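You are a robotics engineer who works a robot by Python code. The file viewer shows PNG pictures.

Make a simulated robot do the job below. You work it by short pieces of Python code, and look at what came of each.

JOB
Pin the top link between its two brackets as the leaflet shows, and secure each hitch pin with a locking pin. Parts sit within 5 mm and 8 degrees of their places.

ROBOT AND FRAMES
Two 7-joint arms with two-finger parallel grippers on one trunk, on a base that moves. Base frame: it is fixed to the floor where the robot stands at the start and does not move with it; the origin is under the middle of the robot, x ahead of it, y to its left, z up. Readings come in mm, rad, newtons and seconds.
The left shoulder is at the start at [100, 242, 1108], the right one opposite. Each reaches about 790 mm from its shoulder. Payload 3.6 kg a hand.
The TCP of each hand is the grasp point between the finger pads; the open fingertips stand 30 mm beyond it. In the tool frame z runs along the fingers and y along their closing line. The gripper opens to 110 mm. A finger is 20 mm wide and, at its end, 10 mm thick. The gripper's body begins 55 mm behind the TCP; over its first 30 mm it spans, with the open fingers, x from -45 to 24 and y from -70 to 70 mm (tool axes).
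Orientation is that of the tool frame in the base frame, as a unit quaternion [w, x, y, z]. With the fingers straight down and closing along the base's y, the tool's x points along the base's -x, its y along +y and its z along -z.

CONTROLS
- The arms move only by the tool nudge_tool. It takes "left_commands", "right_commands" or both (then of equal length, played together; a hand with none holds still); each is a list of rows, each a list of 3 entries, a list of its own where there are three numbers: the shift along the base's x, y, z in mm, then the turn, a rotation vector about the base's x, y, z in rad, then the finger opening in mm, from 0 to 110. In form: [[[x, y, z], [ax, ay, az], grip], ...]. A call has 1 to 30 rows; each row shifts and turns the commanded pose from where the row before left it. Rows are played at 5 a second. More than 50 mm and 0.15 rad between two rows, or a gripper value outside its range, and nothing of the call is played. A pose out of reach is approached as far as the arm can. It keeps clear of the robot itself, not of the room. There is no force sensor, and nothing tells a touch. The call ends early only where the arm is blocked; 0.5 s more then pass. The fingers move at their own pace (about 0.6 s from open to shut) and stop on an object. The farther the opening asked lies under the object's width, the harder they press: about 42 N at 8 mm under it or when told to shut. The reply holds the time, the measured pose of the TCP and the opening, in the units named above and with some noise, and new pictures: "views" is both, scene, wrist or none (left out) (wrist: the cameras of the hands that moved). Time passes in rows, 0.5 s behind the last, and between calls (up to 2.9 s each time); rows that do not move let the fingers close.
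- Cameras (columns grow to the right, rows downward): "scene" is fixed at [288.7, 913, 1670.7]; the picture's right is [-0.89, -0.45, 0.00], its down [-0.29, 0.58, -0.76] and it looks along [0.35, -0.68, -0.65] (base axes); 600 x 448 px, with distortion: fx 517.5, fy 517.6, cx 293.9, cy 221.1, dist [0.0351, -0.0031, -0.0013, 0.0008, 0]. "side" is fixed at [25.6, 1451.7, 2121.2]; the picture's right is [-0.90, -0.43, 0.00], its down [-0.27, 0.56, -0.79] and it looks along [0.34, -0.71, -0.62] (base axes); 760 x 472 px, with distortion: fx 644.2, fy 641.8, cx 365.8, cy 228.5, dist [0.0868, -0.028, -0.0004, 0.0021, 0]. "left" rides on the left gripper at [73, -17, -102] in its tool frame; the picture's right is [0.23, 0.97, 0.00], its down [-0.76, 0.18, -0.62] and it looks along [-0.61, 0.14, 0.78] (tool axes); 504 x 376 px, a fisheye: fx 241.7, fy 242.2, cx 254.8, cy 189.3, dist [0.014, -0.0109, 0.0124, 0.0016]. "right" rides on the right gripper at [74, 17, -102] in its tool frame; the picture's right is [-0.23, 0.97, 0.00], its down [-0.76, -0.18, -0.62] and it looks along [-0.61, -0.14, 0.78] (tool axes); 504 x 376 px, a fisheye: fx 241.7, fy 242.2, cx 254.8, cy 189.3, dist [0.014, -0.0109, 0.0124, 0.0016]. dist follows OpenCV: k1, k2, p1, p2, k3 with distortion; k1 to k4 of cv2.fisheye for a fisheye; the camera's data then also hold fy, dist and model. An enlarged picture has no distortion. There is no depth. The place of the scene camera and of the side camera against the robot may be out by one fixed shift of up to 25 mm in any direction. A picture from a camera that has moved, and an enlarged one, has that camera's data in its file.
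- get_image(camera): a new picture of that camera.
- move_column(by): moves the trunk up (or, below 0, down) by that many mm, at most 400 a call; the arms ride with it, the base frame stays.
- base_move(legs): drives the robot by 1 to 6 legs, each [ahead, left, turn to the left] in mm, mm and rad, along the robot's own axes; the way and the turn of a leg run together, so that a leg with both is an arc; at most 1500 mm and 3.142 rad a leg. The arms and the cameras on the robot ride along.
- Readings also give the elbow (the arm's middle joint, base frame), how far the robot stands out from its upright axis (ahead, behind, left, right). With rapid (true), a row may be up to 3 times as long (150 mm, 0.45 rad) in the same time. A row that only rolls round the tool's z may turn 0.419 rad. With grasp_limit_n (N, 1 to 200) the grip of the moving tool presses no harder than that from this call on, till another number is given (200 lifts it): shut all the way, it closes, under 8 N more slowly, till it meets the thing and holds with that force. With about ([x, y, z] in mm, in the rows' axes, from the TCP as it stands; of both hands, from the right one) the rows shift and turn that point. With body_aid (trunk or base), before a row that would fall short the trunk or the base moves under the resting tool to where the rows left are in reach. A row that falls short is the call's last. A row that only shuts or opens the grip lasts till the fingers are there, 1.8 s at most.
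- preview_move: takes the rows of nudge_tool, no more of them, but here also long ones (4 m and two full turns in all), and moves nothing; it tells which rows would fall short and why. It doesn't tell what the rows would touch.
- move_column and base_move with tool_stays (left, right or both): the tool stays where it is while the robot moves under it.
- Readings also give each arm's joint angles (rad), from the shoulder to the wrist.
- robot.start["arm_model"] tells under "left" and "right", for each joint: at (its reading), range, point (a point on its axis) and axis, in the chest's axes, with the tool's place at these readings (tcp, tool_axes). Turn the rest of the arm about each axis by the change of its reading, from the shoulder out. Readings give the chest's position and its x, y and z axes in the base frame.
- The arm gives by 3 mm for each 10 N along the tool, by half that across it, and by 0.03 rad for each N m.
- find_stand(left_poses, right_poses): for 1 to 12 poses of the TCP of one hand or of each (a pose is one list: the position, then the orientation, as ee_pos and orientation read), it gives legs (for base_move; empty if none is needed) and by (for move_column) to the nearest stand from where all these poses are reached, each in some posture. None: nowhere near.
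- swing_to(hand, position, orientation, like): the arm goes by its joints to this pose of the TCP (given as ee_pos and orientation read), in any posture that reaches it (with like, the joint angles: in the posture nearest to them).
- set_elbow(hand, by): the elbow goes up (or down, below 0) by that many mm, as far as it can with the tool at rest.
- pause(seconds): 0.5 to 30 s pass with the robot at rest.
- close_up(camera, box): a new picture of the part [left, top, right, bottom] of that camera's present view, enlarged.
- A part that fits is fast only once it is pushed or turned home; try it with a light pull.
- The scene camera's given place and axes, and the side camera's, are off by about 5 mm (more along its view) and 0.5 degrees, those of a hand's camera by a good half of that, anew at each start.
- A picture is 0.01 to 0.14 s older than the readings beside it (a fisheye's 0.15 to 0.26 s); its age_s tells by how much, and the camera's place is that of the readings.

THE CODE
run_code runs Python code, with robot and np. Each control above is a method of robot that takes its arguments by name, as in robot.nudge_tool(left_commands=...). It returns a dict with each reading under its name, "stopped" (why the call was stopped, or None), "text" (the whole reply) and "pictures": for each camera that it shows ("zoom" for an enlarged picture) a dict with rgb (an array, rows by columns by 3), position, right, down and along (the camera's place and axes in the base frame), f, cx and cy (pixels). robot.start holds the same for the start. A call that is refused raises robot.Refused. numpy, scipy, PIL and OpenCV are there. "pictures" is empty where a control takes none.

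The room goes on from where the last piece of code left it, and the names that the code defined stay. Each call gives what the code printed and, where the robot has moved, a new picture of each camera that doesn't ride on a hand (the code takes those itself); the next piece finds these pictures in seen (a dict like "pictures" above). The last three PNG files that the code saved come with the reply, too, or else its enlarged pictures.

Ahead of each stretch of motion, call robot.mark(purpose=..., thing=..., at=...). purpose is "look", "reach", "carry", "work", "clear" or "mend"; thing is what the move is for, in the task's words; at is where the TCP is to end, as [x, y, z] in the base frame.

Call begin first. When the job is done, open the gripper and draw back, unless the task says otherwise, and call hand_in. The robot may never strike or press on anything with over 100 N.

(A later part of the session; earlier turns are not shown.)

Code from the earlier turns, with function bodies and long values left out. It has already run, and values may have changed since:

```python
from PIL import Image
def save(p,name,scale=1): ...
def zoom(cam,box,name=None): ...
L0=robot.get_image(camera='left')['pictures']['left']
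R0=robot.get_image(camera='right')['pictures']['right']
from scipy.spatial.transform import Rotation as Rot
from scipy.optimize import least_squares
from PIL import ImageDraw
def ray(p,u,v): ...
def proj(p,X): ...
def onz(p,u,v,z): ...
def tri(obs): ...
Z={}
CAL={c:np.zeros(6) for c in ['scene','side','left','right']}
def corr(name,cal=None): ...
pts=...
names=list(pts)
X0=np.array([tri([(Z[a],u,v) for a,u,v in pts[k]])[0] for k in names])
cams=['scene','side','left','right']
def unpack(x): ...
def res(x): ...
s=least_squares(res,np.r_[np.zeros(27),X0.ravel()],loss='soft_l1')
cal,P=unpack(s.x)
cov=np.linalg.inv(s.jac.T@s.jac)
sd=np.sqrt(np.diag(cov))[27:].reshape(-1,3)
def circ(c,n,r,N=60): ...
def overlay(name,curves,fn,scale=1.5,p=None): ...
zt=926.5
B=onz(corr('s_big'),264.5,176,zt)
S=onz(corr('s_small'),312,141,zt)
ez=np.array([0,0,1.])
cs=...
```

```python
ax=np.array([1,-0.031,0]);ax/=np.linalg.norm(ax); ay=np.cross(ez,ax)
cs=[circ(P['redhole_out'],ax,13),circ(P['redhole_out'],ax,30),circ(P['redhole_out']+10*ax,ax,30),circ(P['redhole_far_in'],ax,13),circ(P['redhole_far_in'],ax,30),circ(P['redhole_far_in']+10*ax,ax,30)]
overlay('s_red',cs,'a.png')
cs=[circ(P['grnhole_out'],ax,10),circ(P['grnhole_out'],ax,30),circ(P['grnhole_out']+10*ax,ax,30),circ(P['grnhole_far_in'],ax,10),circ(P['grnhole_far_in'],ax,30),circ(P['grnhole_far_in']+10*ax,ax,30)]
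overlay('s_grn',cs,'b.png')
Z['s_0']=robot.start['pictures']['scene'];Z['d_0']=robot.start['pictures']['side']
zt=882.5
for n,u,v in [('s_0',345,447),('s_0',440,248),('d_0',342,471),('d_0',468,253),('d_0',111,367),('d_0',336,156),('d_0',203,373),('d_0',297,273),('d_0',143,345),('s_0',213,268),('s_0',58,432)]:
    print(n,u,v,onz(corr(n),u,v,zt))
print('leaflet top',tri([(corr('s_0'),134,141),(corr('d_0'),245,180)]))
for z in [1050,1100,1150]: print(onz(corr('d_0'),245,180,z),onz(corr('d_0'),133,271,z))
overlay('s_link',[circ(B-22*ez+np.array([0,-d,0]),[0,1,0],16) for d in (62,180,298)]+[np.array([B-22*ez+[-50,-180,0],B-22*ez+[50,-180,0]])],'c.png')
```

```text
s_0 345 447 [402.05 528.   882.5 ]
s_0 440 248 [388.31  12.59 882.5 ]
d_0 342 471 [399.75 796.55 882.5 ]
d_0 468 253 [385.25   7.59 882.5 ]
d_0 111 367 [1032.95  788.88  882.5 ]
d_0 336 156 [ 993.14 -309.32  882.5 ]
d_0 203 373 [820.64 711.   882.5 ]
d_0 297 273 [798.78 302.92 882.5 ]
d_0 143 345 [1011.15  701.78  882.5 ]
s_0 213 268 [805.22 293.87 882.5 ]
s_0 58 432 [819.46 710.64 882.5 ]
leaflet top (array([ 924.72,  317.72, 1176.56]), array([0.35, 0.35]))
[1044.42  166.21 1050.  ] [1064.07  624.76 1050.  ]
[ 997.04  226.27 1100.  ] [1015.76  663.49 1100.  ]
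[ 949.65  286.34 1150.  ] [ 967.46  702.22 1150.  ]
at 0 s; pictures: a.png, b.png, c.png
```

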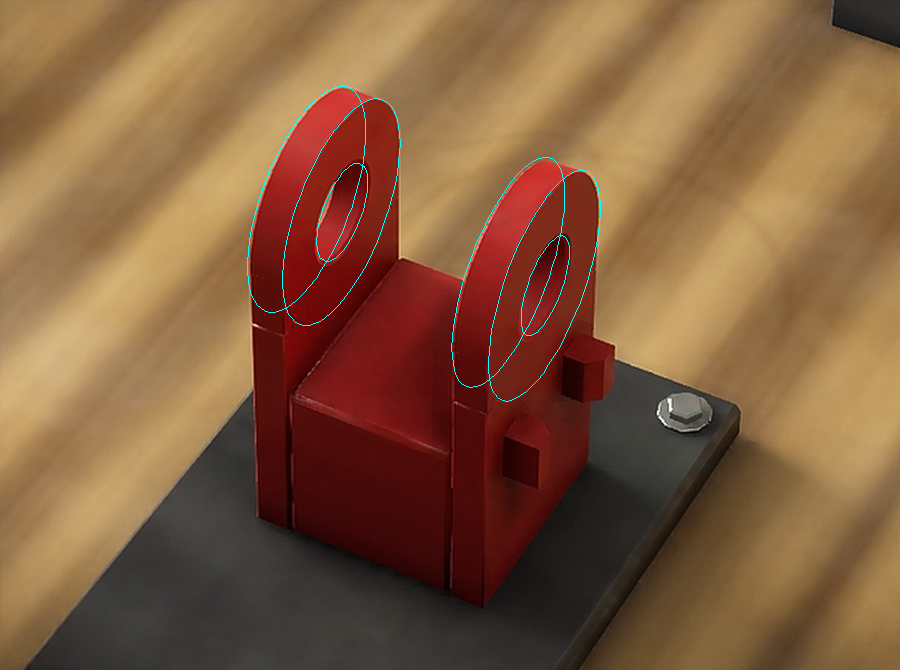

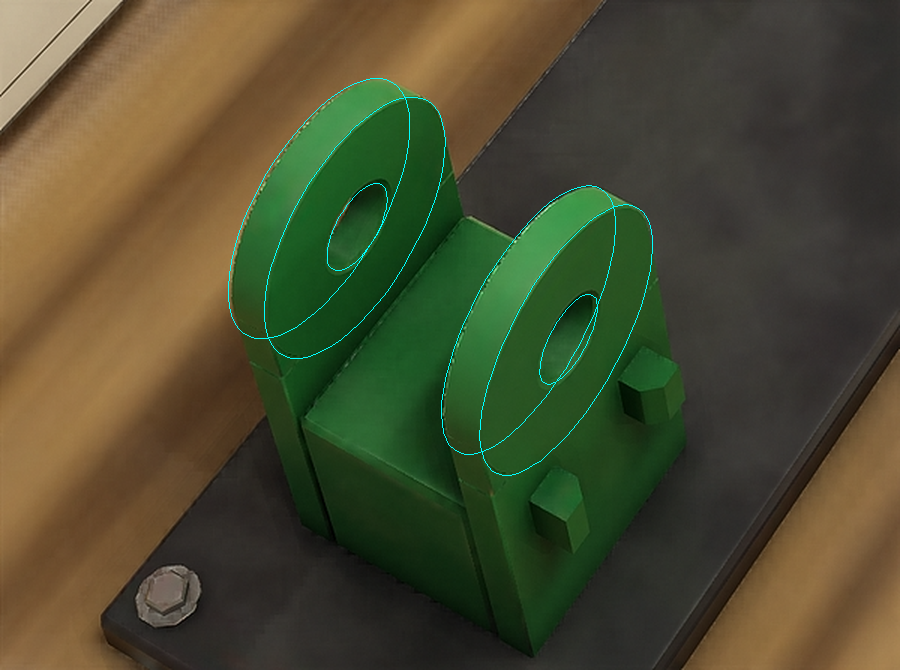

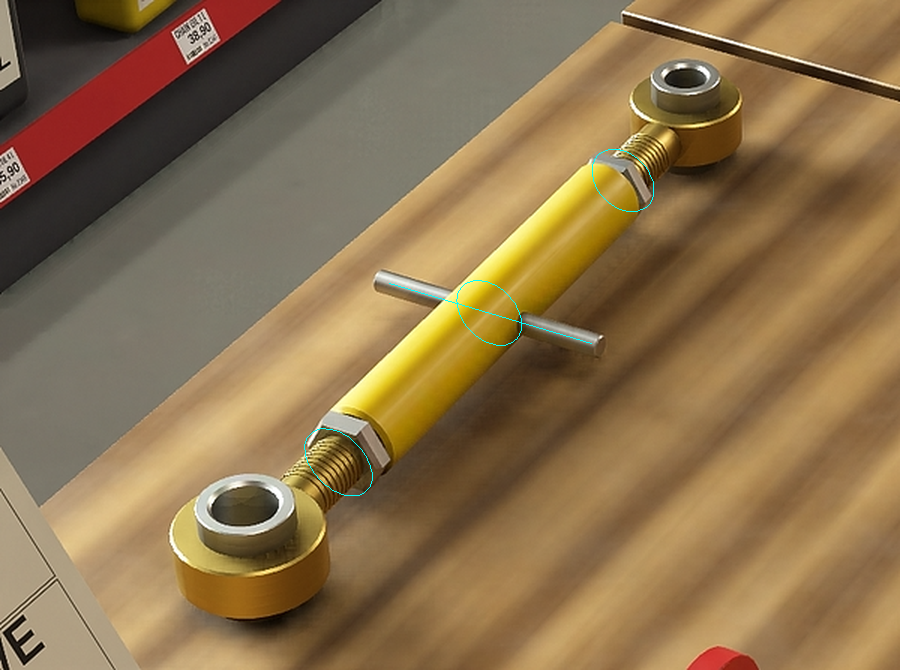

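```python
def q2R(q): return Rot.from_quat([q[1],q[2],q[3],q[0]]).as_matrix()
def R2q(R):
    q=Rot.from_matrix(R).as_quat(); return [float(q[3]),float(q[0]),float(q[1]),float(q[2])]
def frame(z,x):
    z=np.array(z,float);z/=np.linalg.norm(z);x=np.array(x,float);x=x-z*(x@z);x/=np.linalg.norm(x)
    return np.array([x,np.cross(z,x),z]).T
def pose(p,R): return [float(a) for a in p]+R2q(R)
t=np.radians(15)
Lc=(B+S)/2-22*ez
RH=P['redhole_out'];GH=P['grnhole_out']
Tc=(RH+GH)/2+33.5*ax
print(Lc,Tc)
def show(r): print(r['text'] if isinstance(r,dict) and 'text' in r else r)
for sgn in (1,-1):
    Rp=frame([np.sin(t),0,-np.cos(t)],[0,sgn,0]); Rq=frame(np.cos(t)*ax-np.sin(t)*ez,-sgn*ay)
    pp=Lc+[0,18,0]-Rp[:,2]*20; pq=Tc-18*ay-Rq[:,2]*20
    for h in ('left','right'):
        for nm,ps in (('pick',[pose(pp,Rp)]),('place',[pose(pq,Rq)]),('both',[pose(pp,Rp),pose(pq,Rq)])):
            print(sgn,h,nm,end=' '); show(robot.find_stand(**{h+'_poses':ps}))
```

```text
[905.28 -26.31 904.5 ] [633.14 426.6  982.99]
1 left pick legs: [[150.0, -150.0, 0.0], [0.0, 0.0, -0.524]]
by: 0.0
1 left place legs: []
by: 0.0
1 left both legs: [[150.0, -150.0, 0.0], [0.0, 0.0, -0.524]]
by: 0.0
1 right pick legs: [[300.0, 75.0, 0.0], [0.0, 0.0, 0.262]]
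by: 100.0
1 right place legs: [[75.0, 300.0, 0.0]]
by: 0.0
1 right both legs: [[150.0, 150.0, 0.0], [0.0, 0.0, 0.524]]
by: 0.0
-1 left pick legs: [[150.0, -150.0, 0.0], [0.0, 0.0, -0.524]]
by: 0.0
-1 left place legs: []
by: 0.0
-1 left both legs: [[150.0, -150.0, 0.0], [0.0, 0.0, -0.524]]
by: 0.0
-1 right pick legs: [[300.0, 75.0, 0.0], [0.0, 0.0, 0.262]]
by: 100.0
-1 right place legs: [[75.0, 300.0, 0.0]]
by: 0.0
-1 right both legs: [[150.0, 150.0, 0.0], [0.0, 0.0, 0.524]]
by: 0.0
at 0 s; pictures: scene, side
```

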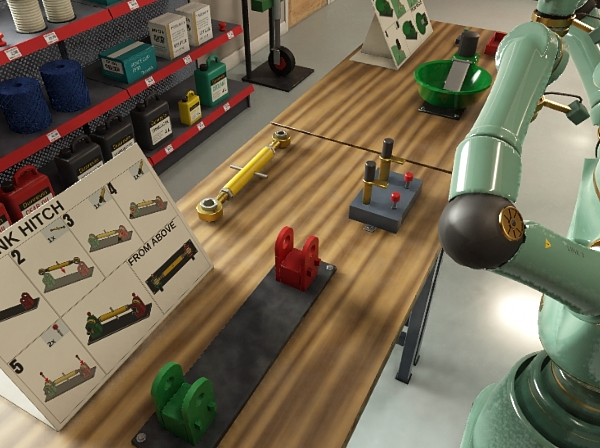

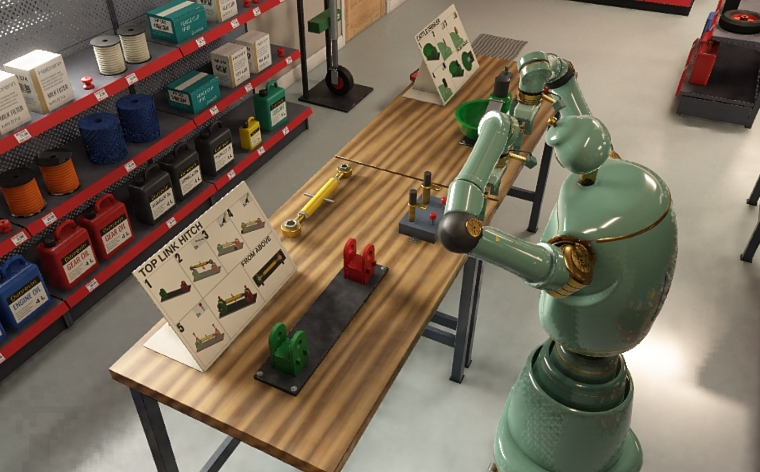

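```python
cs=[circ([0,0,z],ez,r) for z,r in [(50,270),(250,270),(500,190),(650,140)]]
ch=np.array(robot.start['chest position']); CA=np.array(robot.start['chest axes']).T
cs+=[circ(ch+CA[:,2]*h,CA[:,2],r) for h,r in [(100,170),(-100,170),(-250,150)]]
cs+=[np.array([[387,0,882.5],[400,790,882.5]])]
overlay('d_0',cs,'a.png',1.6)
Z['l_0']=L0;Z['r_0']=R0
for n,u,v in [('d_0',457,380),('d_0',528,228),('s_0',403,380),('l_0',357,97),('l_0',163,46),('l_0',178,49),('r_0',241,63),('r_0',225,66),('r_0',415,48)]:
    print(n,onz(corr(n),u,v,0))
for z in (100,250,400,600,800): print(z,onz(corr('l_0'),240,15,z),onz(corr('r_0'),265,14,z))
print(tri([(corr('l_0'),287,12),(corr('r_0'),315,3)]))
```

```text
d_0 [ 426.44 -234.68    0.  ]
d_0 [  420.76 -1355.27     0.  ]
s_0 [ 431.95 -231.72   -0.  ]
l_0 [456.25 768.65   0.  ]
l_0 [ 420.81 -334.64    0.  ]
l_0 [ 428.63 -248.96    0.  ]
r_0 [ 413.22 -241.5     0.  ]
r_0 [ 407.79 -327.66    0.  ]
r_0 [446.64 779.54   0.  ]
100 [204.56  40.81 100.  ] [187.68 -67.3  100.  ]
250 [209.42  50.56 250.  ] [194.36 -75.17 250.  ]
400 [214.28  60.32 400.  ] [201.03 -83.03 400.  ]
600 [220.76  73.32 600.  ] [209.92 -93.51 600.  ]
800 [227.24  86.33 800.  ] [ 218.81 -103.99  800.  ]
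(array([ 125.02,  282.23, -310.67]), array([22.37, 22.37]))
at 0 s; pictures: a.png
```

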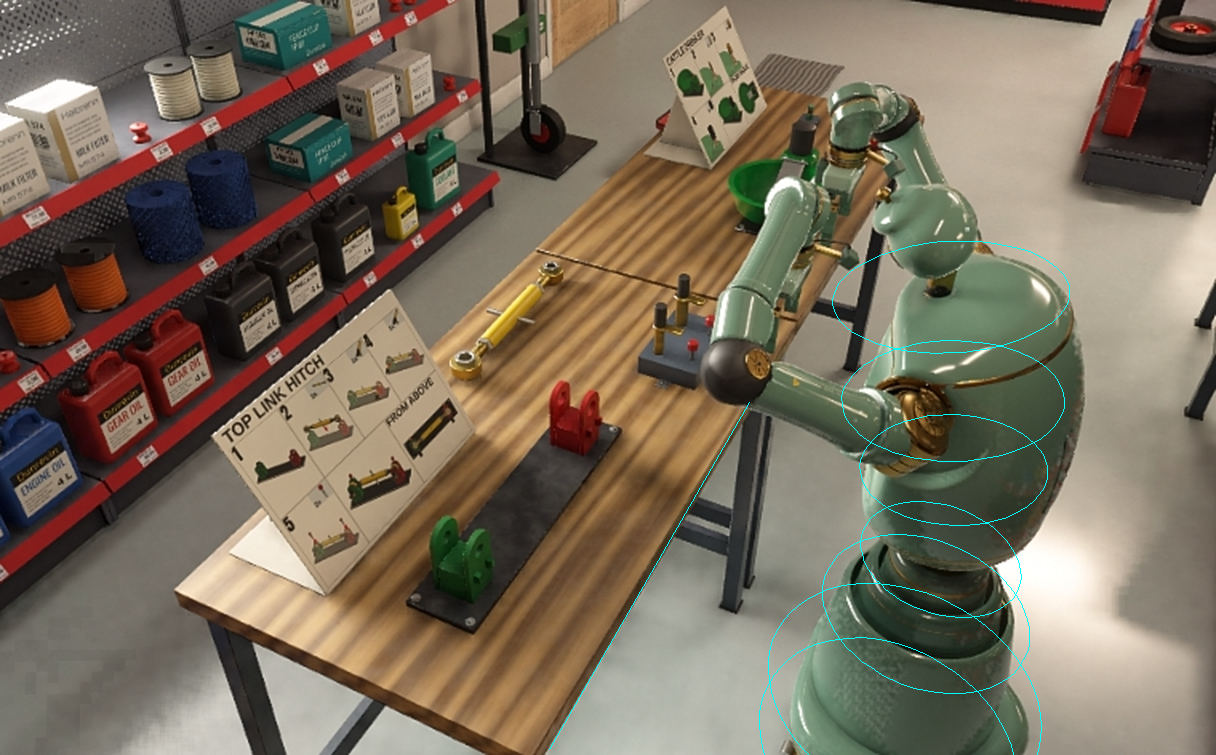

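```python
AM=robot.start['arm_model']
def fk(h,q,full=False):
    m=AM[h]; R=np.eye(3); t=np.zeros(3); pts=[]
    for i in range(7):
        a=np.array(m['axis'][i]);a/=np.linalg.norm(a);p=np.array(m['point'][i])
        pts.append(R@p+t)
        Ri=Rot.from_rotvec(a*(q[i]-m['at'][i])).as_matrix()
        t=t+R@(p-Ri@p); R=R@Ri
    T=R@np.array(m['tcp'])+t; Rt=R@np.array(m['tool_axes']).T
    return (T,Rt,np.array(pts)) if full else (T,Rt)
q0={h:np.array(robot.start[h+'_joint angles']) for h in('left','right')}
for h in q0:
    T,Rt,pp=fk(h,q0[h],True); print(ch+CA@T,robot.start[h+'_ee_pos'],ch+CA@pp[3],robot.start[h+'_elbow']); print(CA@Rt)
for e in [0.035,0.3,0.6,1,1.5,2,2.3,2.513]:
    q=q0['left'].copy();q[3]=e; T,Rt,pp=fk('left',q,True); print(e,np.linalg.norm(pp[5]-pp[1]),np.linalg.norm(T-pp[5]))
r=robot.preview_move(left_commands=[[[100,0,0],[0,0,0],110],[[400,0,0],[0,0,0],110]]); print(r)
```

```text
[ 319.03  136.52 1188.19] [320.7, 137.4, 1188.0] [ 309.36  405.47 1272.22] [311.1, 404.7, 1271.7]
[[-1. -0. -0.]
 [-0.  1.  0.]
 [ 0.  0. -1.]]
[ 313.25 -150.53 1219.34] [314.7, -149.8, 1218.1] [ 289.92 -412.91 1289.18] [288.6, -413.5, 1287.0]
[[-1.  0. -0.]
 [ 0.  1.  0.]
 [ 0.  0. -1.]]
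0.035 600.9352313587032 189.9916050764284
0.3 601.9894981284867 189.9916050764283
0.6 590.473708775297 189.99160507642836
1 554.6146587805548 189.9916050764283
1.5 479.0205321750733 189.9916050764283
2 373.7656041424873 189.9916050764283
2.3 299.0849289474398 189.9916050764283
2.513 241.98153427469316 189.9916050764283
{'stopped': None, 'text': 'left hand would fall short: row 2 (row 2: joint 7 at its end (1 is at the shoulder); short by 304.0 mm and 0.017 rad; no clear posture reaches the last pose from here; it does with the base 300.0 mm ahead and 0.0 to the left and the trunk moved by 150.0; with body_aid the robot looks for a place from which the rows are in reach)', 'left hand would fall short': 'row 2 (row 2: joint 7 at its end (1 is at the shoulder); short by 304.0 mm and 0.017 rad; no clear posture reaches the last pose from here; it does with the base 300.0 mm ahead and 0.0 to the left and the trunk moved by 150.0; with body_aid the robot looks for a place from which the rows are in reach)', 'pictures': {}}
at 0 s; pictures: scene, side
```

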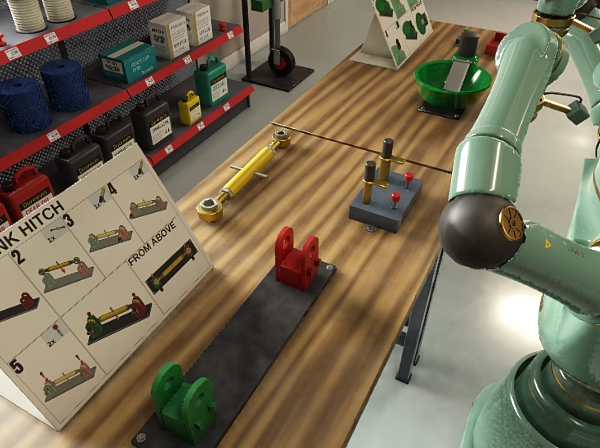

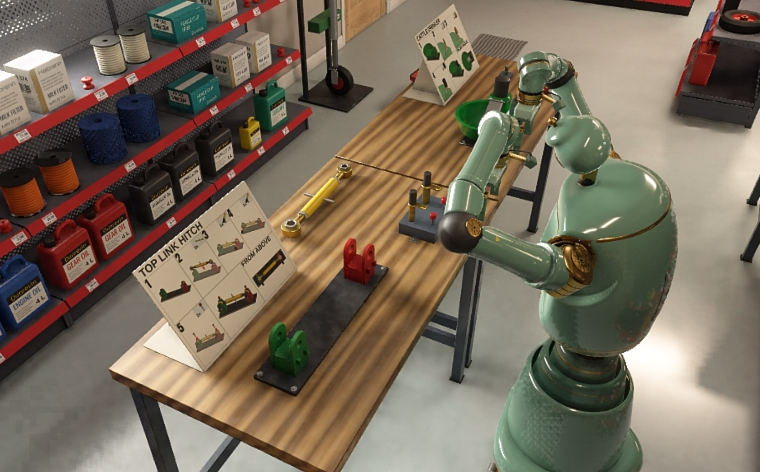

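```python
import time
def rodr(a,th):
    K=np.array([[0,-a[2],a[1]],[a[2],0,-a[0]],[-a[1],a[0],0]]); return np.eye(3)+np.sin(th)*K+(1-np.cos(th))*K@K
AX={h:np.array([np.array(a)/np.linalg.norm(a) for a in AM[h]['axis']]) for h in AM}
PT={h:np.array(AM[h]['point']) for h in AM}; RG={h:np.array(AM[h]['range']) for h in AM}
def fkj(h,q):
    m=AM[h]; R=np.eye(3); t=np.zeros(3); pts=np.zeros((7,3)); axs=np.zeros((7,3))
    for i in range(7):
        p=PT[h][i]; pts[i]=R@p+t; axs[i]=R@AX[h][i]
        Ri=rodr(AX[h][i],q[i]-m['at'][i]); t=t+R@(p-Ri@p); R=R@Ri
    T=R@np.array(m['tcp'])+t; Rt=R@np.array(m['tool_axes']).T
    J=np.vstack([np.cross(axs,T-pts).T/300,axs.T]); return T,Rt,J,pts
def ik(h,p,R,q,it=60,center=0.05):
    q=q.copy(); lo,hi=RG[h].T; mid=(lo+hi)/2; half=(hi-lo)/2
    for i in range(it):
        T,Rt,J,pts=fkj(h,q); e=np.r_[(p-T)/300,Rot.from_matrix(R@Rt.T).as_rotvec()]
        Jp=J.T@np.linalg.inv(J@J.T+1e-3*np.eye(6)); x=(q-mid)/half
        dq=Jp@e+((np.eye(7)-Jp@J)@(-center*4*x**5) if i<it-8 else 0)
        n=np.abs(dq).max()
        if n>0.4: dq*=0.4/n
        q=np.clip(q+dq,lo,hi)
    T,Rt,J,pts=fkj(h,q); e=np.r_[(p-T)/300,Rot.from_matrix(R@Rt.T).as_rotvec()]
    return q,np.linalg.norm(e)*300,pts
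CH0=np.array([74.6,1.3,1112.3])
def to_chest(st,p,R):
    Rz=rodr(ez,st[2]); c=np.array([st[0],st[1],0])+Rz@CH0; A=Rz@CA
    return A.T@(p-c),A.T@R,c,A
def to_now(st,p,R,now=(5.7,-2.1,0)):
    Rz=rodr(ez,now[2]-st[2]); return Rz@(p-np.array([st[0],st[1],0]))+np.array([now[0],now[1],0]),Rz@R
def wrist_d(h,st,p,R):
    pc,Rc,c,A=to_chest(st,p,R); w=pc-190*Rc[:,2]; return np.linalg.norm(w-PT[h][1]),w
def poses(a=0,tl=25,t=15):
    a=np.radians(a);t=np.radians(t);tl=np.radians(tl);D={}
    Rp=frame([np.sin(t),0,-np.cos(t)],[0,1,0]); Rq=frame(np.cos(t)*ax-np.sin(t)*ez,-ay)
    D['lpick']=(Lc+[0,18,0]-Rp[:,2]*22,Rp); D['lplace']=(Tc-18*ay-Rq[:,2]*22,Rq)
    Rk=frame(-np.sin(a)*ax-np.cos(a)*ez,ax); Ri=frame(np.cos(a)*ax-np.sin(a)*ez,ez)
    D['thick']=(P['thick_top']+[0,0,20],Rk);D['thin']=(P['thin_top']+[0,0,20],Rk)
    for n,H in(('red',RH),('grn',GH)):
        D[n+'_pre']=(H-ax*145,Ri);D[n+'_in']=(H-ax*38,Ri)
    Rl=frame(np.sin(tl)*ax-np.cos(tl)*ez,ax)
    D['lockA']=(P['knobA']+[0,0,16],Rl);D['lockB']=(P['knobB']+[0,0,16],Rl)
    D['lock_r']=(RH+75*ax+[0,0,90],Rl);D['lock_g']=(GH+75*ax+[0,0,90],Rl)
    return D
D=poses(a=10,tl=15)
for st in [(150,0,-0.4),(160,150,0.35),(0,0,0),(-30,50,0),(-30,150,0),(-30,250,0),(0,200,0.2),(0,-100,0),(100,100,-0.3),(100,250,0),(0,0,-0.3)]:
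    print(st)
    for h in('left','right'): print('   ',h[0],' '.join(f"{k}:{wrist_d(h,st,*v)[0]:.0f}" for k,v in D.items()))
```

```text
(150, 0, -0.4)
    l lpick:555 lplace:257 thick:444 thin:375 red_pre:135 red_in:120 grn_pre:444 grn_in:440 lockA:261 lockB:337 lock_r:330 lock_g:537
    r lpick:751 lplace:734 thick:500 thin:541 red_pre:537 red_in:568 grn_pre:890 grn_in:909 lockA:399 lockB:353 lock_r:710 lock_g:1004
(160, 150, 0.35)
    l lpick:804 lplace:273 thick:714 thin:637 red_pre:203 red_in:273 grn_pre:252 grn_in:311 lockA:536 lockB:610 lock_r:506 lock_g:527
    r lpick:521 lplace:474 thick:320 thin:311 red_pre:323 red_in:315 grn_pre:671 grn_in:667 lockA:146 lockB:161 lock_r:436 lock_g:732
(0, 0, 0)
    l lpick:797 lplace:382 thick:651 thin:597 red_pre:193 red_in:291 grn_pre:426 grn_in:478 lockA:464 lockB:519 lock_r:547 lock_g:666
    r lpick:792 lplace:739 thick:542 thin:577 red_pre:534 red_in:574 grn_pre:882 grn_in:906 lockA:431 lockB:392 lock_r:732 lock_g:1014
(-30, 50, 0)
    l lpick:843 lplace:391 thick:704 thin:647 red_pre:222 red_in:321 grn_pre:398 grn_in:461 lockA:518 lockB:576 lock_r:578 lock_g:665
    r lpick:808 lplace:710 thick:564 thin:588 red_pre:499 red_in:548 grn_pre:840 grn_in:870 lockA:436 lockB:409 lock_r:723 lock_g:990
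(-30, 150, 0)
    l lpick:883 lplace:372 thick:769 thin:701 red_pre:257 red_in:348 grn_pre:321 grn_in:397 lockA:586 lockB:651 lock_r:594 lock_g:624
    r lpick:791 lplace:627 thick:562 thin:568 red_pre:411 red_in:470 grn_pre:744 grn_in:778 lockA:410 lockB:403 lock_r:667 lock_g:911
(-30, 250, 0)
    l lpick:933 lplace:379 thick:840 thin:764 red_pre:321 red_in:398 grn_pre:261 grn_in:351 lockA:662 lockB:732 lock_r:626 lock_g:597
    r lpick:787 lplace:550 thick:579 thin:565 red_pre:331 red_in:402 grn_pre:650 grn_in:689 lockA:407 lockB:422 lock_r:623 lock_g:837
(0, 200, 0.2)
    l lpick:931 lplace:393 thick:827 thin:756 red_pre:310 red_in:394 grn_pre:295 grn_in:383 lockA:646 lockB:714 lock_r:631 lock_g:624
    r lpick:711 lplace:524 thick:501 thin:491 red_pre:315 red_in:367 grn_pre:655 grn_in:682 lockA:331 lockB:343 lock_r:568 lock_g:808
(0, -100, 0)
    l lpick:772 lplace:437 thick:599 thin:560 red_pre:224 red_in:311 grn_pre:516 grn_in:560 lockA:414 lockB:456 lock_r:557 lock_g:725
    r lpick:826 lplace:829 thick:571 thin:622 red_pre:628 red_in:662 grn_pre:979 grn_in:1001 lockA:488 lockB:434 lock_r:802 lock_g:1099
(100, 100, -0.3)
    l lpick:667 lplace:212 thick:574 thin:497 red_pre:103 red_in:151 grn_pre:327 grn_in:345 lockA:395 lockB:472 lock_r:392 lock_g:500
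    r lpick:747 lplace:654 thick:508 thin:528 red_pre:449 red_in:491 grn_pre:796 grn_in:820 lockA:374 lockB:350 lock_r:661 lock_g:932
(100, 250, 0)
    l lpick:826 lplace:257 thick:763 thin:677 red_pre:262 red_in:310 grn_pre:174 grn_in:241 lockA:592 lockB:670 lock_r:514 lock_g:476
    r lpick:657 lplace:473 thick:458 thin:440 red_pre:274 red_in:315 grn_pre:620 grn_in:640 lockA:280 lockB:303 lock_r:510 lock_g:755
(0, 0, -0.3)
    l lpick:721 lplace:347 thick:576 thin:522 red_pre:147 red_in:233 grn_pre:438 grn_in:474 lockA:388 lockB:445 lock_r:484 lock_g:636
    r lpick:869 lplace:790 thick:617 thin:652 red_pre:577 red_in:627 grn_pre:916 grn_in:949 lockA:505 lockB:468 lock_r:799 lock_g:1070
at 0 s; pictures: none, as the robot has not moved
```

```python
from scipy.spatial.transform import Slerp
from scipy.ndimage import gaussian_filter1d
def dense(way,sm=0.0):
    # way: list of (p,R,grip); returns dense samples with rounded corners; cost in 'rows'
    Ps=[way[0][0]];Rs=[way[0][1]];G=[way[0][2]]
    for (p0,R0_,g0),(p1,R1,g1) in zip(way[:-1],way[1:]):
        rv=Rot.from_matrix(R1@R0_.T).as_rotvec(); n=max(2,int(np.ceil(max(np.linalg.norm(p1-p0),np.linalg.norm(rv)*300)/1.0)))
        for s in np.linspace(0,1,n+1)[1:]:
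            Ps.append(p0+(p1-p0)*s);Rs.append(Rot.from_rotvec(rv*s).as_matrix()@R0_);G.append(g0+(g1-g0)*s)
    Ps=np.array(Ps,float);Q=Rot.from_matrix(np.array(Rs)).as_quat();G=np.array(G,float)
    for i in range(1,len(Q)):
        if Q[i]@Q[i-1]<0: Q[i]*=-1
    if sm>0:
        def f(A):
            k=min(int(4*sm),len(A)-1); E=np.vstack([2*A[0]-A[k:0:-1],A,2*A[-1]-A[-2:-k-2:-1]])
            return gaussian_filter1d(E,sm,axis=0,mode='nearest')[k:k+len(A)]
        Ps=f(Ps);Q=f(Q)
    return Ps,Rot.from_quat(Q),G
def mkrows(way,step=38,sm=15,ease=True,end=None):
    Ps,Rr,G=dense(way,sm if len(way)>2 else 0)
    ds=np.maximum(np.linalg.norm(np.diff(Ps,axis=0),axis=1),(Rr[1:]*Rr[:-1].inv()).magnitude()*300); S=np.r_[0,np.cumsum(ds+1e-9)]
    n=1
    while True:
        w=np.ones(n)
        if ease and n>=3: w[0]=0.5; w[-1]=0.4
        if ease and n>=6: w[-1]=0.3; w[-2]=0.65
        if S[-1]/w.sum()<=step: break
        n+=1
    s=np.r_[0,np.cumsum(w)]/w.sum()*S[-1]; s[-1]=S[-1]
    pp=np.stack([np.interp(s,S,Ps[:,i]) for i in range(3)],1); rr=Slerp(S,Rr)(np.clip(s,0,S[-1])); gg=np.interp(s,S,G)
    rows=[[[float(a) for a in pp[i+1]-pp[i]],[float(a) for a in (rr[i+1]*rr[i].inv()).as_rotvec()],float(np.clip(gg[i+1],0,110))] for i in range(n)]
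    return rows,pp,rr.as_matrix()
def cur(r,h='left'): return np.array(r[h+'_ee_pos'],float),q2R(r[h+'_orientation'])
def prev(way,h='left',st=None,now=None):
    if st is not None: way=[way[0]]+[(*to_now(st,p,R,now or (5.7,-2.1,0)),g) for p,R,g in way[1:]]
    rows=[[[float(a) for a in b[0]-a_[0]],[float(a) for a in Rot.from_matrix(b[1]@a_[1].T).as_rotvec()],float(b[2])] for a_,b in zip(way[:-1],way[1:])]
    return robot.preview_move(**{h+'_commands':rows})['text']
t=np.radians(12)
def Rlink(pitch,roll):  # pitch: fingers' lean forward from straight down; roll 0 = pick, pi = place
    return rodr(np.array([0,1.,0]),-pitch)@rodr(ez,roll)@frame([0,0,-1],[0,-1,0])
Rp=Rlink(t,0); gp=Lc+[0,18,0]; pp_=gp-Rp[:,2]*19
stA=(160,-5,-0.42)
p0,R0_=cur(robot.start)
way=[(p0,R0_,110),(pp_-Rp[:,2]*110,Rp,60),(pp_,Rp,48),(pp_+[0,0,80],Rp,0),(np.array([780,50,1130.]),Rlink(t,0.6),0),(np.array([700,120,1170.]),Rlink(0.35,np.pi/2+0.3),0),(np.array([650,260,1150.]),Rlink(0.7,np.pi),0),(np.array([614,409,1070.]),Rlink(np.pi/2-t,np.pi),0),(np.array([614,409,987.]),Rlink(np.pi/2-t,np.pi),0)]
print(prev(way,st=stA))
q=q0['left'].copy()
for p,R,g in way[1:]:
    pc,Rc,c,A=to_chest(stA,p,R); q,e,pts_=ik('left',pc,Rc,q); print(q,round(e,1),c+A@pts_[3],c+A@pts_[5])
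r=robot.get_image(camera='left'); print(r.keys())
```

```text
left hand would fall short: row 7, 8 (row 7: joint 4 at its end (1 is at the shoulder); short by 131.0 mm and 0.506 rad; another posture of the arm reaches the last pose; with body_aid the robot looks for a place from which the rows are in reach)
[ 2.14  0.58 -1.85  1.12 -2.01  1.81 -1.2 ] 0.0 [ 644.68  205.25 1193.83] [ 838.84   -8.34 1216.51]
[ 1.92  0.56 -1.83  1.04 -2.02  1.58 -1.13] 0.0 [ 656.23  193.91 1135.47] [ 861.71   -8.33 1108.92]
[ 2.07  0.53 -1.85  0.99 -2.    1.74 -1.25] 0.0 [ 650.1   188.88 1176.39] [ 861.71   -8.33 1188.91]
[ 2.44  0.83 -1.83  1.57 -2.06  2.11 -0.57] 0.0 [ 604.01  293.99 1240.52] [ 740.39   49.93 1315.81]
[ 2.62  1.1  -1.73  1.97 -2.22  2.36  0.68] 0.0 [ 559.45  372.35 1228.42] [ 634.81  119.87 1348.45]
[ 1.33  2.   -0.39  2.39 -2.03  1.83  1.96] 0.0 [ 375.88  480.69 1185.54] [ 527.63  259.9  1295.34]
[ 2.16  2.57 -1.54  2.51 -2.02  0.68  1.59] 108.0 [ 213.34  450.05 1022.58] [ 473.74  382.14 1129.39]
[ 1.98  2.57 -1.92  2.5  -2.37  0.22  1.93] 138.7 [ 203.14  453.04 1054.17] [ 480.74  372.31 1038.27]
dict_keys(['stopped', 'text', 'taken', 'pictures'])
at 0 s; pictures: scene, side
```

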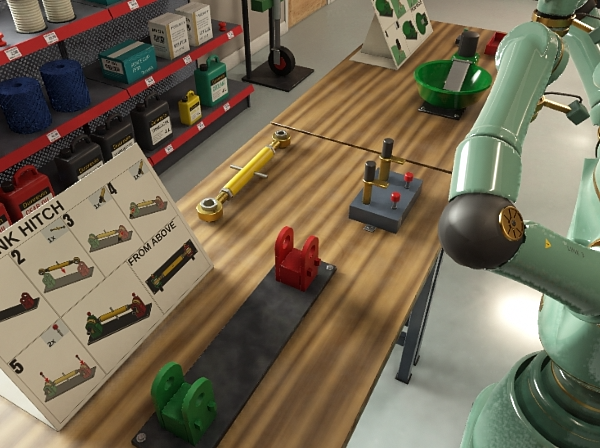

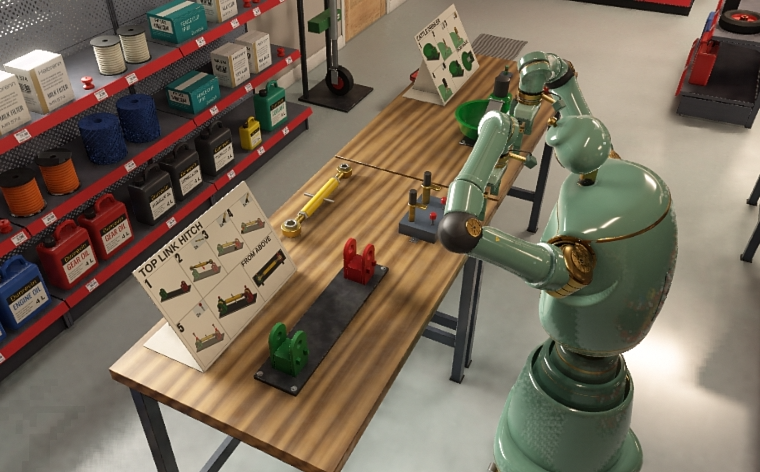

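```python
def chest_at(st,dz,pitch):
    Rz=rodr(ez,st[2]); A=Rz@rodr(np.array([0,1.,0]),pitch); c=np.array([st[0],st[1],0])+Rz@np.array([74.6*np.sin(pitch)/0.2233,1.3,1112.3+dz]); return c,A
def chk(h,c,A,seq,q):
    pl,Rl=seq[0][1]
    for k,(p,R) in seq:
        for s in (0.25,0.5,0.75,1):
            pi=pl+(p-pl)*s; Ri=Rot.from_rotvec(Rot.from_matrix(R@Rl.T).as_rotvec()*s).as_matrix()@Rl
            q,e,pts_=ik(h,A.T@(pi-c),A.T@Ri,q,it=25)
        pl,Rl=p,R
        m=np.minimum(q-RG[h][:,0],RG[h][:,1]-q)
        print(f'{k:8s}',q,f'err {e:.0f} marg {m.min():.2f} j{m.argmin()+1}','elbow',(c+A@pts_[3]).round(),'wrist(chest)',pts_[5].round())
D=poses(a=10,tl=15); D['lplace']=(np.array([614,409,987.]),Rlink(np.pi/2-t,np.pi)); D['mid']=(np.array([650,260,1250.]),Rlink(0.7,np.pi))
order=['mid','lplace','thick','red_pre','red_in','thin','grn_pre','grn_in','lockB','lock_r','lockA','lock_g']
for st,dz,pi in [((140,0,0),180,0.05),((90,0,0),180,0.225)]:
    print(st,dz,pi); c,A=chest_at(st,dz,pi); chk('left',c,A,[(k,D[k]) for k in order],np.array([2.2,1,-1.6,1.8,-2,2,1.9]))
```

```text
(140, 0, 0) 180 0.05
mid      [ 1.96  1.   -1.64  2.03 -2.39  1.59  2.17] err 0 marg 0.48 j5 elbow [ 358.  491. 1354.] wrist(chest) [365. 259. 121.]
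lplace   [-0.19  0.51  0.15  1.88 -2.77  0.36  1.55] err 0 marg 0.10 j5 elbow [ 139.  400. 1023.] wrist(chest) [ 284.  408. -252.]
thick    [ 1.6  -0.34 -1.78  0.79 -1.85  1.8   0.51] err 0 marg 0.06 j2 elbow [ 460.  111. 1279.] wrist(chest) [ 455. -135.  -32.]
red_pre  [ 1.71 -0.4  -2.57  2.51 -2.86  2.35  3.  ] err 267 marg 0.00 j2 elbow [ 458.  107. 1291.] wrist(chest) [  85.   93. -179.]
red_in   [ 1.95 -0.4  -2.57  2.44 -2.86  1.97  3.  ] err 275 marg 0.00 j2 elbow [ 450.  107. 1358.] wrist(chest) [ 140.   80. -166.]
thin     [ 1.69  0.05 -1.86  1.29 -1.75  1.66  0.65] err 0 marg 0.45 j2 elbow [ 489.  230. 1306.] wrist(chest) [458. -24. -32.]
grn_pre  [ 1.47  1.69 -2.52  1.52 -1.49 -1.12  0.47] err 0 marg 0.04 j3 elbow [ 152.  555. 1271.] wrist(chest) [ 130.  617. -270.]
grn_in   [ 0.48  1.47 -1.34  1.35 -1.54 -0.87  0.44] err 0 marg 1.10 j2 elbow [ 208.  550. 1239.] wrist(chest) [ 237.  613. -265.]
lockB    [ 1.11 -0.14 -1.49  1.49  1.48 -2.05 -0.92] err 0 marg 0.26 j2 elbow [ 443.  170. 1145.] wrist(chest) [ 312. -120. -117.]
lock_r   [ 1.39  0.79 -1.36  1.68  1.76 -1.75 -1.77] err 0 marg 0.84 j4 elbow [ 410.  446. 1243.] wrist(chest) [465. 245. -13.]
lockA    [ 1.3   0.14 -1.68  1.8   1.55 -1.85 -0.89] err 0 marg 0.54 j2 elbow [ 472.  258. 1190.] wrist(chest) [ 315.  -31. -117.]
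lock_g   [ 1.27  0.96 -0.88  0.7   1.75 -1.71 -3.  ] err 0 marg 0.00 j7 elbow [ 369.  485. 1241.] wrist(chest) [475. 606. -12.]
(90, 0, 0) 180 0.225
mid      [ 2.11  1.02 -1.59  2.05 -2.4   1.63  2.16] err 0 marg 0.46 j4 elbow [ 363.  493. 1346.] wrist(chest) [331. 259. 181.]
lplace   [-0.06  0.56  0.14  1.91 -2.86  0.34  1.71] err 4 marg 0.00 j5 elbow [ 139.  412. 1028.] wrist(chest) [ 316.  408. -200.]
thick    [ 1.78 -0.32 -1.78  0.85 -1.85  1.8   0.56] err 0 marg 0.08 j2 elbow [ 470.  117. 1279.] wrist(chest) [ 446. -135.   46.]
red_pre  [ 1.87 -0.4  -2.57  2.51 -2.86  2.38  3.  ] err 267 marg 0.00 j2 elbow [ 465.  107. 1284.] wrist(chest) [ 113.   93. -166.]
red_in   [ 2.12 -0.4  -2.57  2.46 -2.86  2.    3.  ] err 270 marg 0.00 j2 elbow [ 458.  107. 1354.] wrist(chest) [ 163.   83. -142.]
thin     [ 1.87  0.06 -1.85  1.34 -1.76  1.66  0.68] err 0 marg 0.46 j2 elbow [ 496.  234. 1304.] wrist(chest) [449. -24.  46.]
grn_pre  [ 1.62  1.72 -2.49  1.54 -1.52 -1.11  0.47] err 0 marg 0.07 j3 elbow [ 151.  554. 1271.] wrist(chest) [ 168.  617. -245.]
grn_in   [ 0.64  1.49 -1.34  1.38 -1.52 -0.89  0.43] err 0 marg 1.07 j2 elbow [ 211.  552. 1242.] wrist(chest) [ 272.  613. -221.]
lockB    [ 1.29 -0.14 -1.5   1.52  1.5  -2.06 -0.88] err 0 marg 0.26 j2 elbow [ 452.  170. 1144.] wrist(chest) [ 320. -120.  -63.]
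lock_r   [ 1.58  0.81 -1.37  1.71  1.77 -1.76 -1.75] err 0 marg 0.80 j4 elbow [ 414.  450. 1243.] wrist(chest) [452. 245.  67.]
lockA    [ 1.49  0.14 -1.69  1.83  1.56 -1.85 -0.85] err 0 marg 0.54 j2 elbow [ 481.  258. 1190.] wrist(chest) [323. -31. -62.]
lock_g   [ 1.43  1.   -0.89  0.78  1.78 -1.72 -2.96] err 0 marg 0.04 j7 elbow [ 365.  493. 1237.] wrist(chest) [463. 606.  69.]
at 0 s; pictures: none, as the robot has not moved
```

```python
def chain(segs,h,r0=None,now=(5.7,-2.1,0)):
    p,R=cur(r0 or robot.start,h); way=[(p,R,110)]
    for st,ps in segs: way+=[(*to_now(st,a,b,now),50) for a,b in ps]
    return prev(way,h)
def hitch_poses(top,H,a=0,side=0):
    # pin frame at the bracket: axis ax, flag down. tool leans by a (downward) or by side (toward +y)
    a=np.radians(a);s=np.radians(side)
    if side==0: Ri=frame(np.cos(a)*ax-np.sin(a)*ez,ez)
    else: Ri=frame(np.cos(s)*ax+np.sin(s)*ay,ax)
    Q=rodr(ay,np.pi/2); Rk=Q@Ri
    g=-25*ez; d=Rk[:,2]*-14
    return [(top+g+d-Rk[:,2]*60,Rk),(top+g+d,Rk),(top+g+d+[0,0,70],Rk),(np.array([500,(top[1]+H[1])/2,1090.]),rodr(ay,np.pi/4)@Ri),(H-ax*135+Q.T@d,Ri),(H-ax*25+Q.T@d,Ri)]
for stB in [(0,90,0),(-20,130,0),(0,40,0)]:
  for kw in [dict(a=0),dict(a=15),dict(side=30)]:
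    ps=hitch_poses(P['thick_top'],RH,**kw)
    print(stB,kw,[round(wrist_d('right',stB,*x)[0]) for x in ps],chain([(stB,ps)],'right'))
```

```text
(0, 90, 0) {'a': 0} [509, 493, 512, 364, 457, 504] right hand would fall short: row 1, 2, 3, 4, 5, 6 (row 1: joint 7 at its end (1 is at the shoulder); short by 271.0 mm and 2.723 rad; another posture of the arm reaches the last pose; with body_aid the robot looks for a place from which the rows are in reach)
(0, 90, 0) {'a': 15} [572, 544, 560, 404, 448, 497] right hand would fall short: row 1, 2, 3, 4, 5, 6 (row 1: joint 7 at its end (1 is at the shoulder); short by 285.0 mm and 2.705 rad; another posture of the arm reaches the last pose; with body_aid the robot looks for a place from which the rows are in reach)
(0, 90, 0) {'side': 30} [508, 492, 507, 325, 379, 441] right hand would fall short: row 1, 2, 3, 4, 5, 6 (row 1: joint 7 at its end (1 is at the shoulder); short by 235.0 mm and 1.187 rad; another posture of the arm reaches the last pose; with body_aid the robot looks for a place from which the rows are in reach)
(-20, 130, 0) {'a': 0} [528, 513, 531, 359, 430, 484] right hand would fall short: row 1, 2, 3, 4, 5, 6 (row 1: joint 7 at its end (1 is at the shoulder); short by 299.0 mm and 2.74 rad; another posture of the arm reaches the last pose; with body_aid the robot looks for a place from which the rows are in reach)
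(-20, 130, 0) {'a': 15} [591, 564, 580, 401, 420, 477] right hand would fall short: row 1, 2, 3, 4, 5, 6 (row 1: joint 7 at its end (1 is at the shoulder); short by 312.0 mm and 2.74 rad; another posture of the arm reaches the last pose; with body_aid the robot looks for a place from which the rows are in reach)
(-20, 130, 0) {'side': 30} [537, 520, 534, 332, 359, 429] right hand would fall short: row 1, 2, 3, 4, 5, 6 (row 1: joint 7 at its end (1 is at the shoulder); short by 270.0 mm and 1.222 rad; another posture of the arm reaches the last pose; with body_aid the robot looks for a place from which the rows are in reach)
(0, 40, 0) {'a': 0} [513, 498, 517, 395, 502, 545] right hand would fall short: row 1, 2, 3, 4, 5, 6 (row 1: joint 7 at its end (1 is at the shoulder); short by 263.0 mm and 2.705 rad; no clear posture reaches the last pose from here; it does with the base 71.0 mm ahead and 71.0 to the left; it does with the tool turned by [0.0, 0.0, 0.262] rad about the base axes; with body_aid the robot looks for a place from which the rows are in reach)
(0, 40, 0) {'a': 15} [575, 548, 564, 432, 494, 538] right hand would fall short: row 1, 2, 3, 4, 5, 6 (row 1: joint 7 at its end (1 is at the shoulder); short by 275.0 mm and 2.67 rad; no clear posture reaches the last pose from here; it does with the base 71.0 mm ahead and 71.0 to the left; it does with the tool turned by [0.07, 0.0, 0.244] rad about the base axes; with body_aid the robot looks for a place from which the rows are in reach)
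(0, 40, 0) {'side': 30} [499, 486, 502, 346, 420, 477] right hand would fall short: row 1, 2, 3, 4, 5, 6 (row 1: joint 7 at its end (1 is at the shoulder); short by 217.0 mm and 1.134 rad; another posture of the arm reaches the last pose; with body_aid the robot looks for a place from which the rows are in reach)
at 0 s; pictures: scene, side
```

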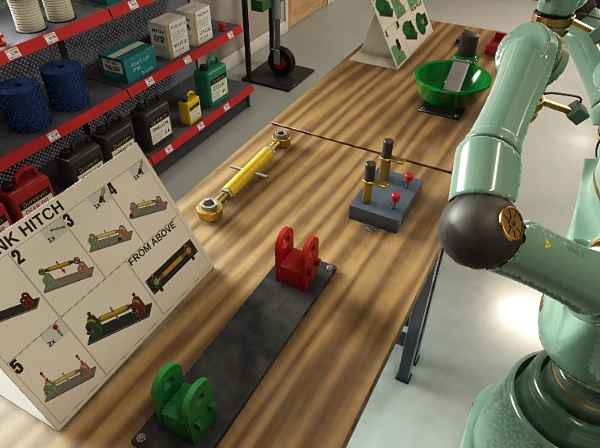

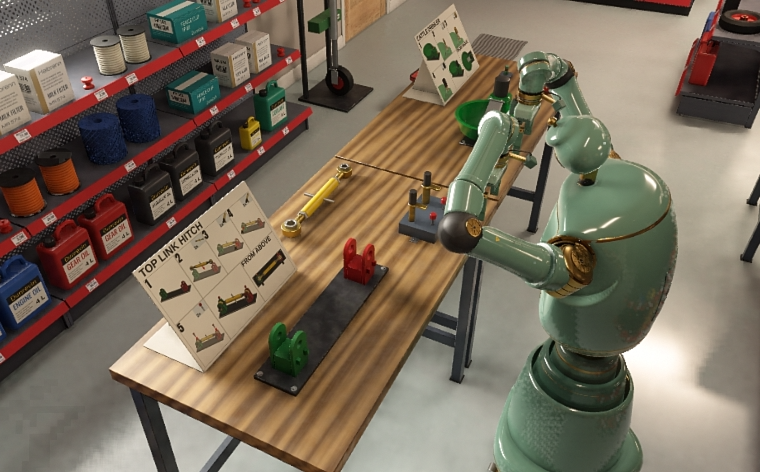

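```python
for stB in [(0,90,0),(-20,130,0),(0,120,0.1)]:
  for kw in [dict(a=0),dict(a=15),dict(side=30)]:
    ps=hitch_poses(P['thick_top'],RH,**kw)
    mid=(np.array([450+stB[0],-160+stB[1]/2,1170.]),frame([0,0,-1],[0,1,0]))
    print(stB,kw,chain([(stB,[mid]+ps)],'right'))
print()
lk=[(pp_-Rp[:,2]*110,Rp),(pp_,Rp),(pp_+[0,0,80],Rp),(np.array([790,30,1100.]),Rlink(t,0.5)),(np.array([720,60,1130.]),Rlink(0.3,1.4))]
for stB in [(0,90,0),(-20,130,0)]:
    pB=to_now(stA,*lk[-1],now=stB); print(pB[0],pB[1][:,0],pB[1][:,2])
    pl=[(np.array([600,380,1120.]),Rlink(0.8,np.pi)),(np.array([614,409,1070.]),Rlink(np.pi/2-t,np.pi)),(np.array([614,409,987.]),Rlink(np.pi/2-t,np.pi)),(np.array([540,409,1000.]),Rlink(np.pi/2-t,np.pi))]
    for kw in [dict(a=0),dict(side=-30)]:
        ps=hitch_poses(P['thin_top'],GH,**kw)
        print(stB,kw,[round(wrist_d('left',stB,*x)[0]) for x in pl+ps],chain([(stA,lk),(stB,pl+ps)],'left'))
```

```text
(0, 90, 0) {'a': 0} right hand would fall short: row 6, 7 (row 6: the arm would meet the other arm; short by 162.0 mm and 0.559 rad; another posture of the arm reaches the last pose; with body_aid the robot looks for a place from which the rows are in reach)
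(0, 90, 0) {'a': 15} right hand would fall short: row 6, 7 (row 6: the arm would meet the other arm; short by 163.0 mm and 0.559 rad; another posture of the arm reaches the last pose; with body_aid the robot looks for a place from which the rows are in reach)
(0, 90, 0) {'side': 30} right hand would fall short: row 2, 3, 4, 5, 6, 7 (row 2: joint 7 at its end (1 is at the shoulder); short by 71.0 mm and 1.309 rad; another posture of the arm reaches the last pose; with body_aid the robot looks for a place from which the rows are in reach)
(-20, 130, 0) {'a': 0} right hand would fall short: row 6, 7 (row 6: joint 2, 5 at its end (1 is at the shoulder); short by 53.0 mm and 0.192 rad; another posture of the arm reaches the last pose; with body_aid the robot looks for a place from which the rows are in reach)
(-20, 130, 0) {'a': 15} right hand would fall short: row 6, 7 (row 6: the arm would meet the other arm; short by 109.0 mm and 0.384 rad; another posture of the arm reaches the last pose; with body_aid the robot looks for a place from which the rows are in reach)
(-20, 130, 0) {'side': 30} right hand would fall short: row 2, 3, 4, 5, 6, 7 (row 2: joint 7 at its end (1 is at the shoulder); short by 87.0 mm and 1.414 rad; another posture of the arm reaches the last pose; with body_aid the robot looks for a place from which the rows are in reach)
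(0, 120, 0.1) {'a': 0} right hand would fall short: row 6, 7 (row 6: joint 2, 5 at its end (1 is at the shoulder); short by 48.0 mm and 0.157 rad; another posture of the arm reaches the last pose; with body_aid the robot looks for a place from which the rows are in reach)
(0, 120, 0.1) {'a': 15} right hand would fall short: row 6 (row 6: joint 2, 5 at its end (1 is at the shoulder); short by 5.0 mm and 0.017 rad; another posture of the arm reaches the last pose; with body_aid the robot looks for a place from which the rows are in reach)
(0, 120, 0.1) {'side': 30} right hand would fall short: row 2, 3, 4, 5, 6, 7 (row 2: joint 7 at its end (1 is at the shoulder); short by 77.0 mm and 1.361 rad; another posture of the arm reaches the last pose; with body_aid the robot looks for a place from which the rows are in reach)

[ 484.83  377.7  1130.  ] [0.93 0.23 0.29] [ 0.27  0.12 -0.96]
(0, 90, 0) {'a': 0} [400, 343, 353, 280, 623, 610, 626, 298, 356, 418] left hand would fall short: row 7, 8, 9, 10, 11, 12, 14 (row 7: joint 5 at its end (1 is at the shoulder); short by 17.0 mm and 0.157 rad; another posture of the arm reaches the last pose; with body_aid the robot looks for a place from which the rows are in reach)
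(0, 90, 0) {'side': -30} [400, 343, 353, 280, 553, 556, 569, 315, 454, 510] left hand would fall short: row 7, 8, 9, 10 (row 7: joint 5 at its end (1 is at the shoulder); short by 17.0 mm and 0.157 rad; another posture of the arm reaches the last pose; with body_aid the robot looks for a place from which the rows are in reach)
[ 464.83  417.7  1130.  ] [0.93 0.23 0.29] [ 0.27  0.12 -0.96]
(-20, 130, 0) {'a': 0} [416, 356, 366, 291, 662, 650, 664, 323, 336, 407] left hand would fall short: row 7, 8, 9, 10, 11, 12, 13, 14, 15 (row 7: joint 5 at its end (1 is at the shoulder); short by 18.0 mm and 0.175 rad; another posture of the arm reaches the last pose; with body_aid the robot looks for a place from which the rows are in reach)
(-20, 130, 0) {'side': -30} [416, 356, 366, 291, 588, 592, 605, 329, 431, 494] left hand would fall short: row 7, 8, 9, 10 (row 7: joint 5 at its end (1 is at the shoulder); short by 18.0 mm and 0.175 rad; another posture of the arm reaches the last pose; with body_aid the robot looks for a place from which the rows are in reach)
at 0 s; pictures: scene, side
```

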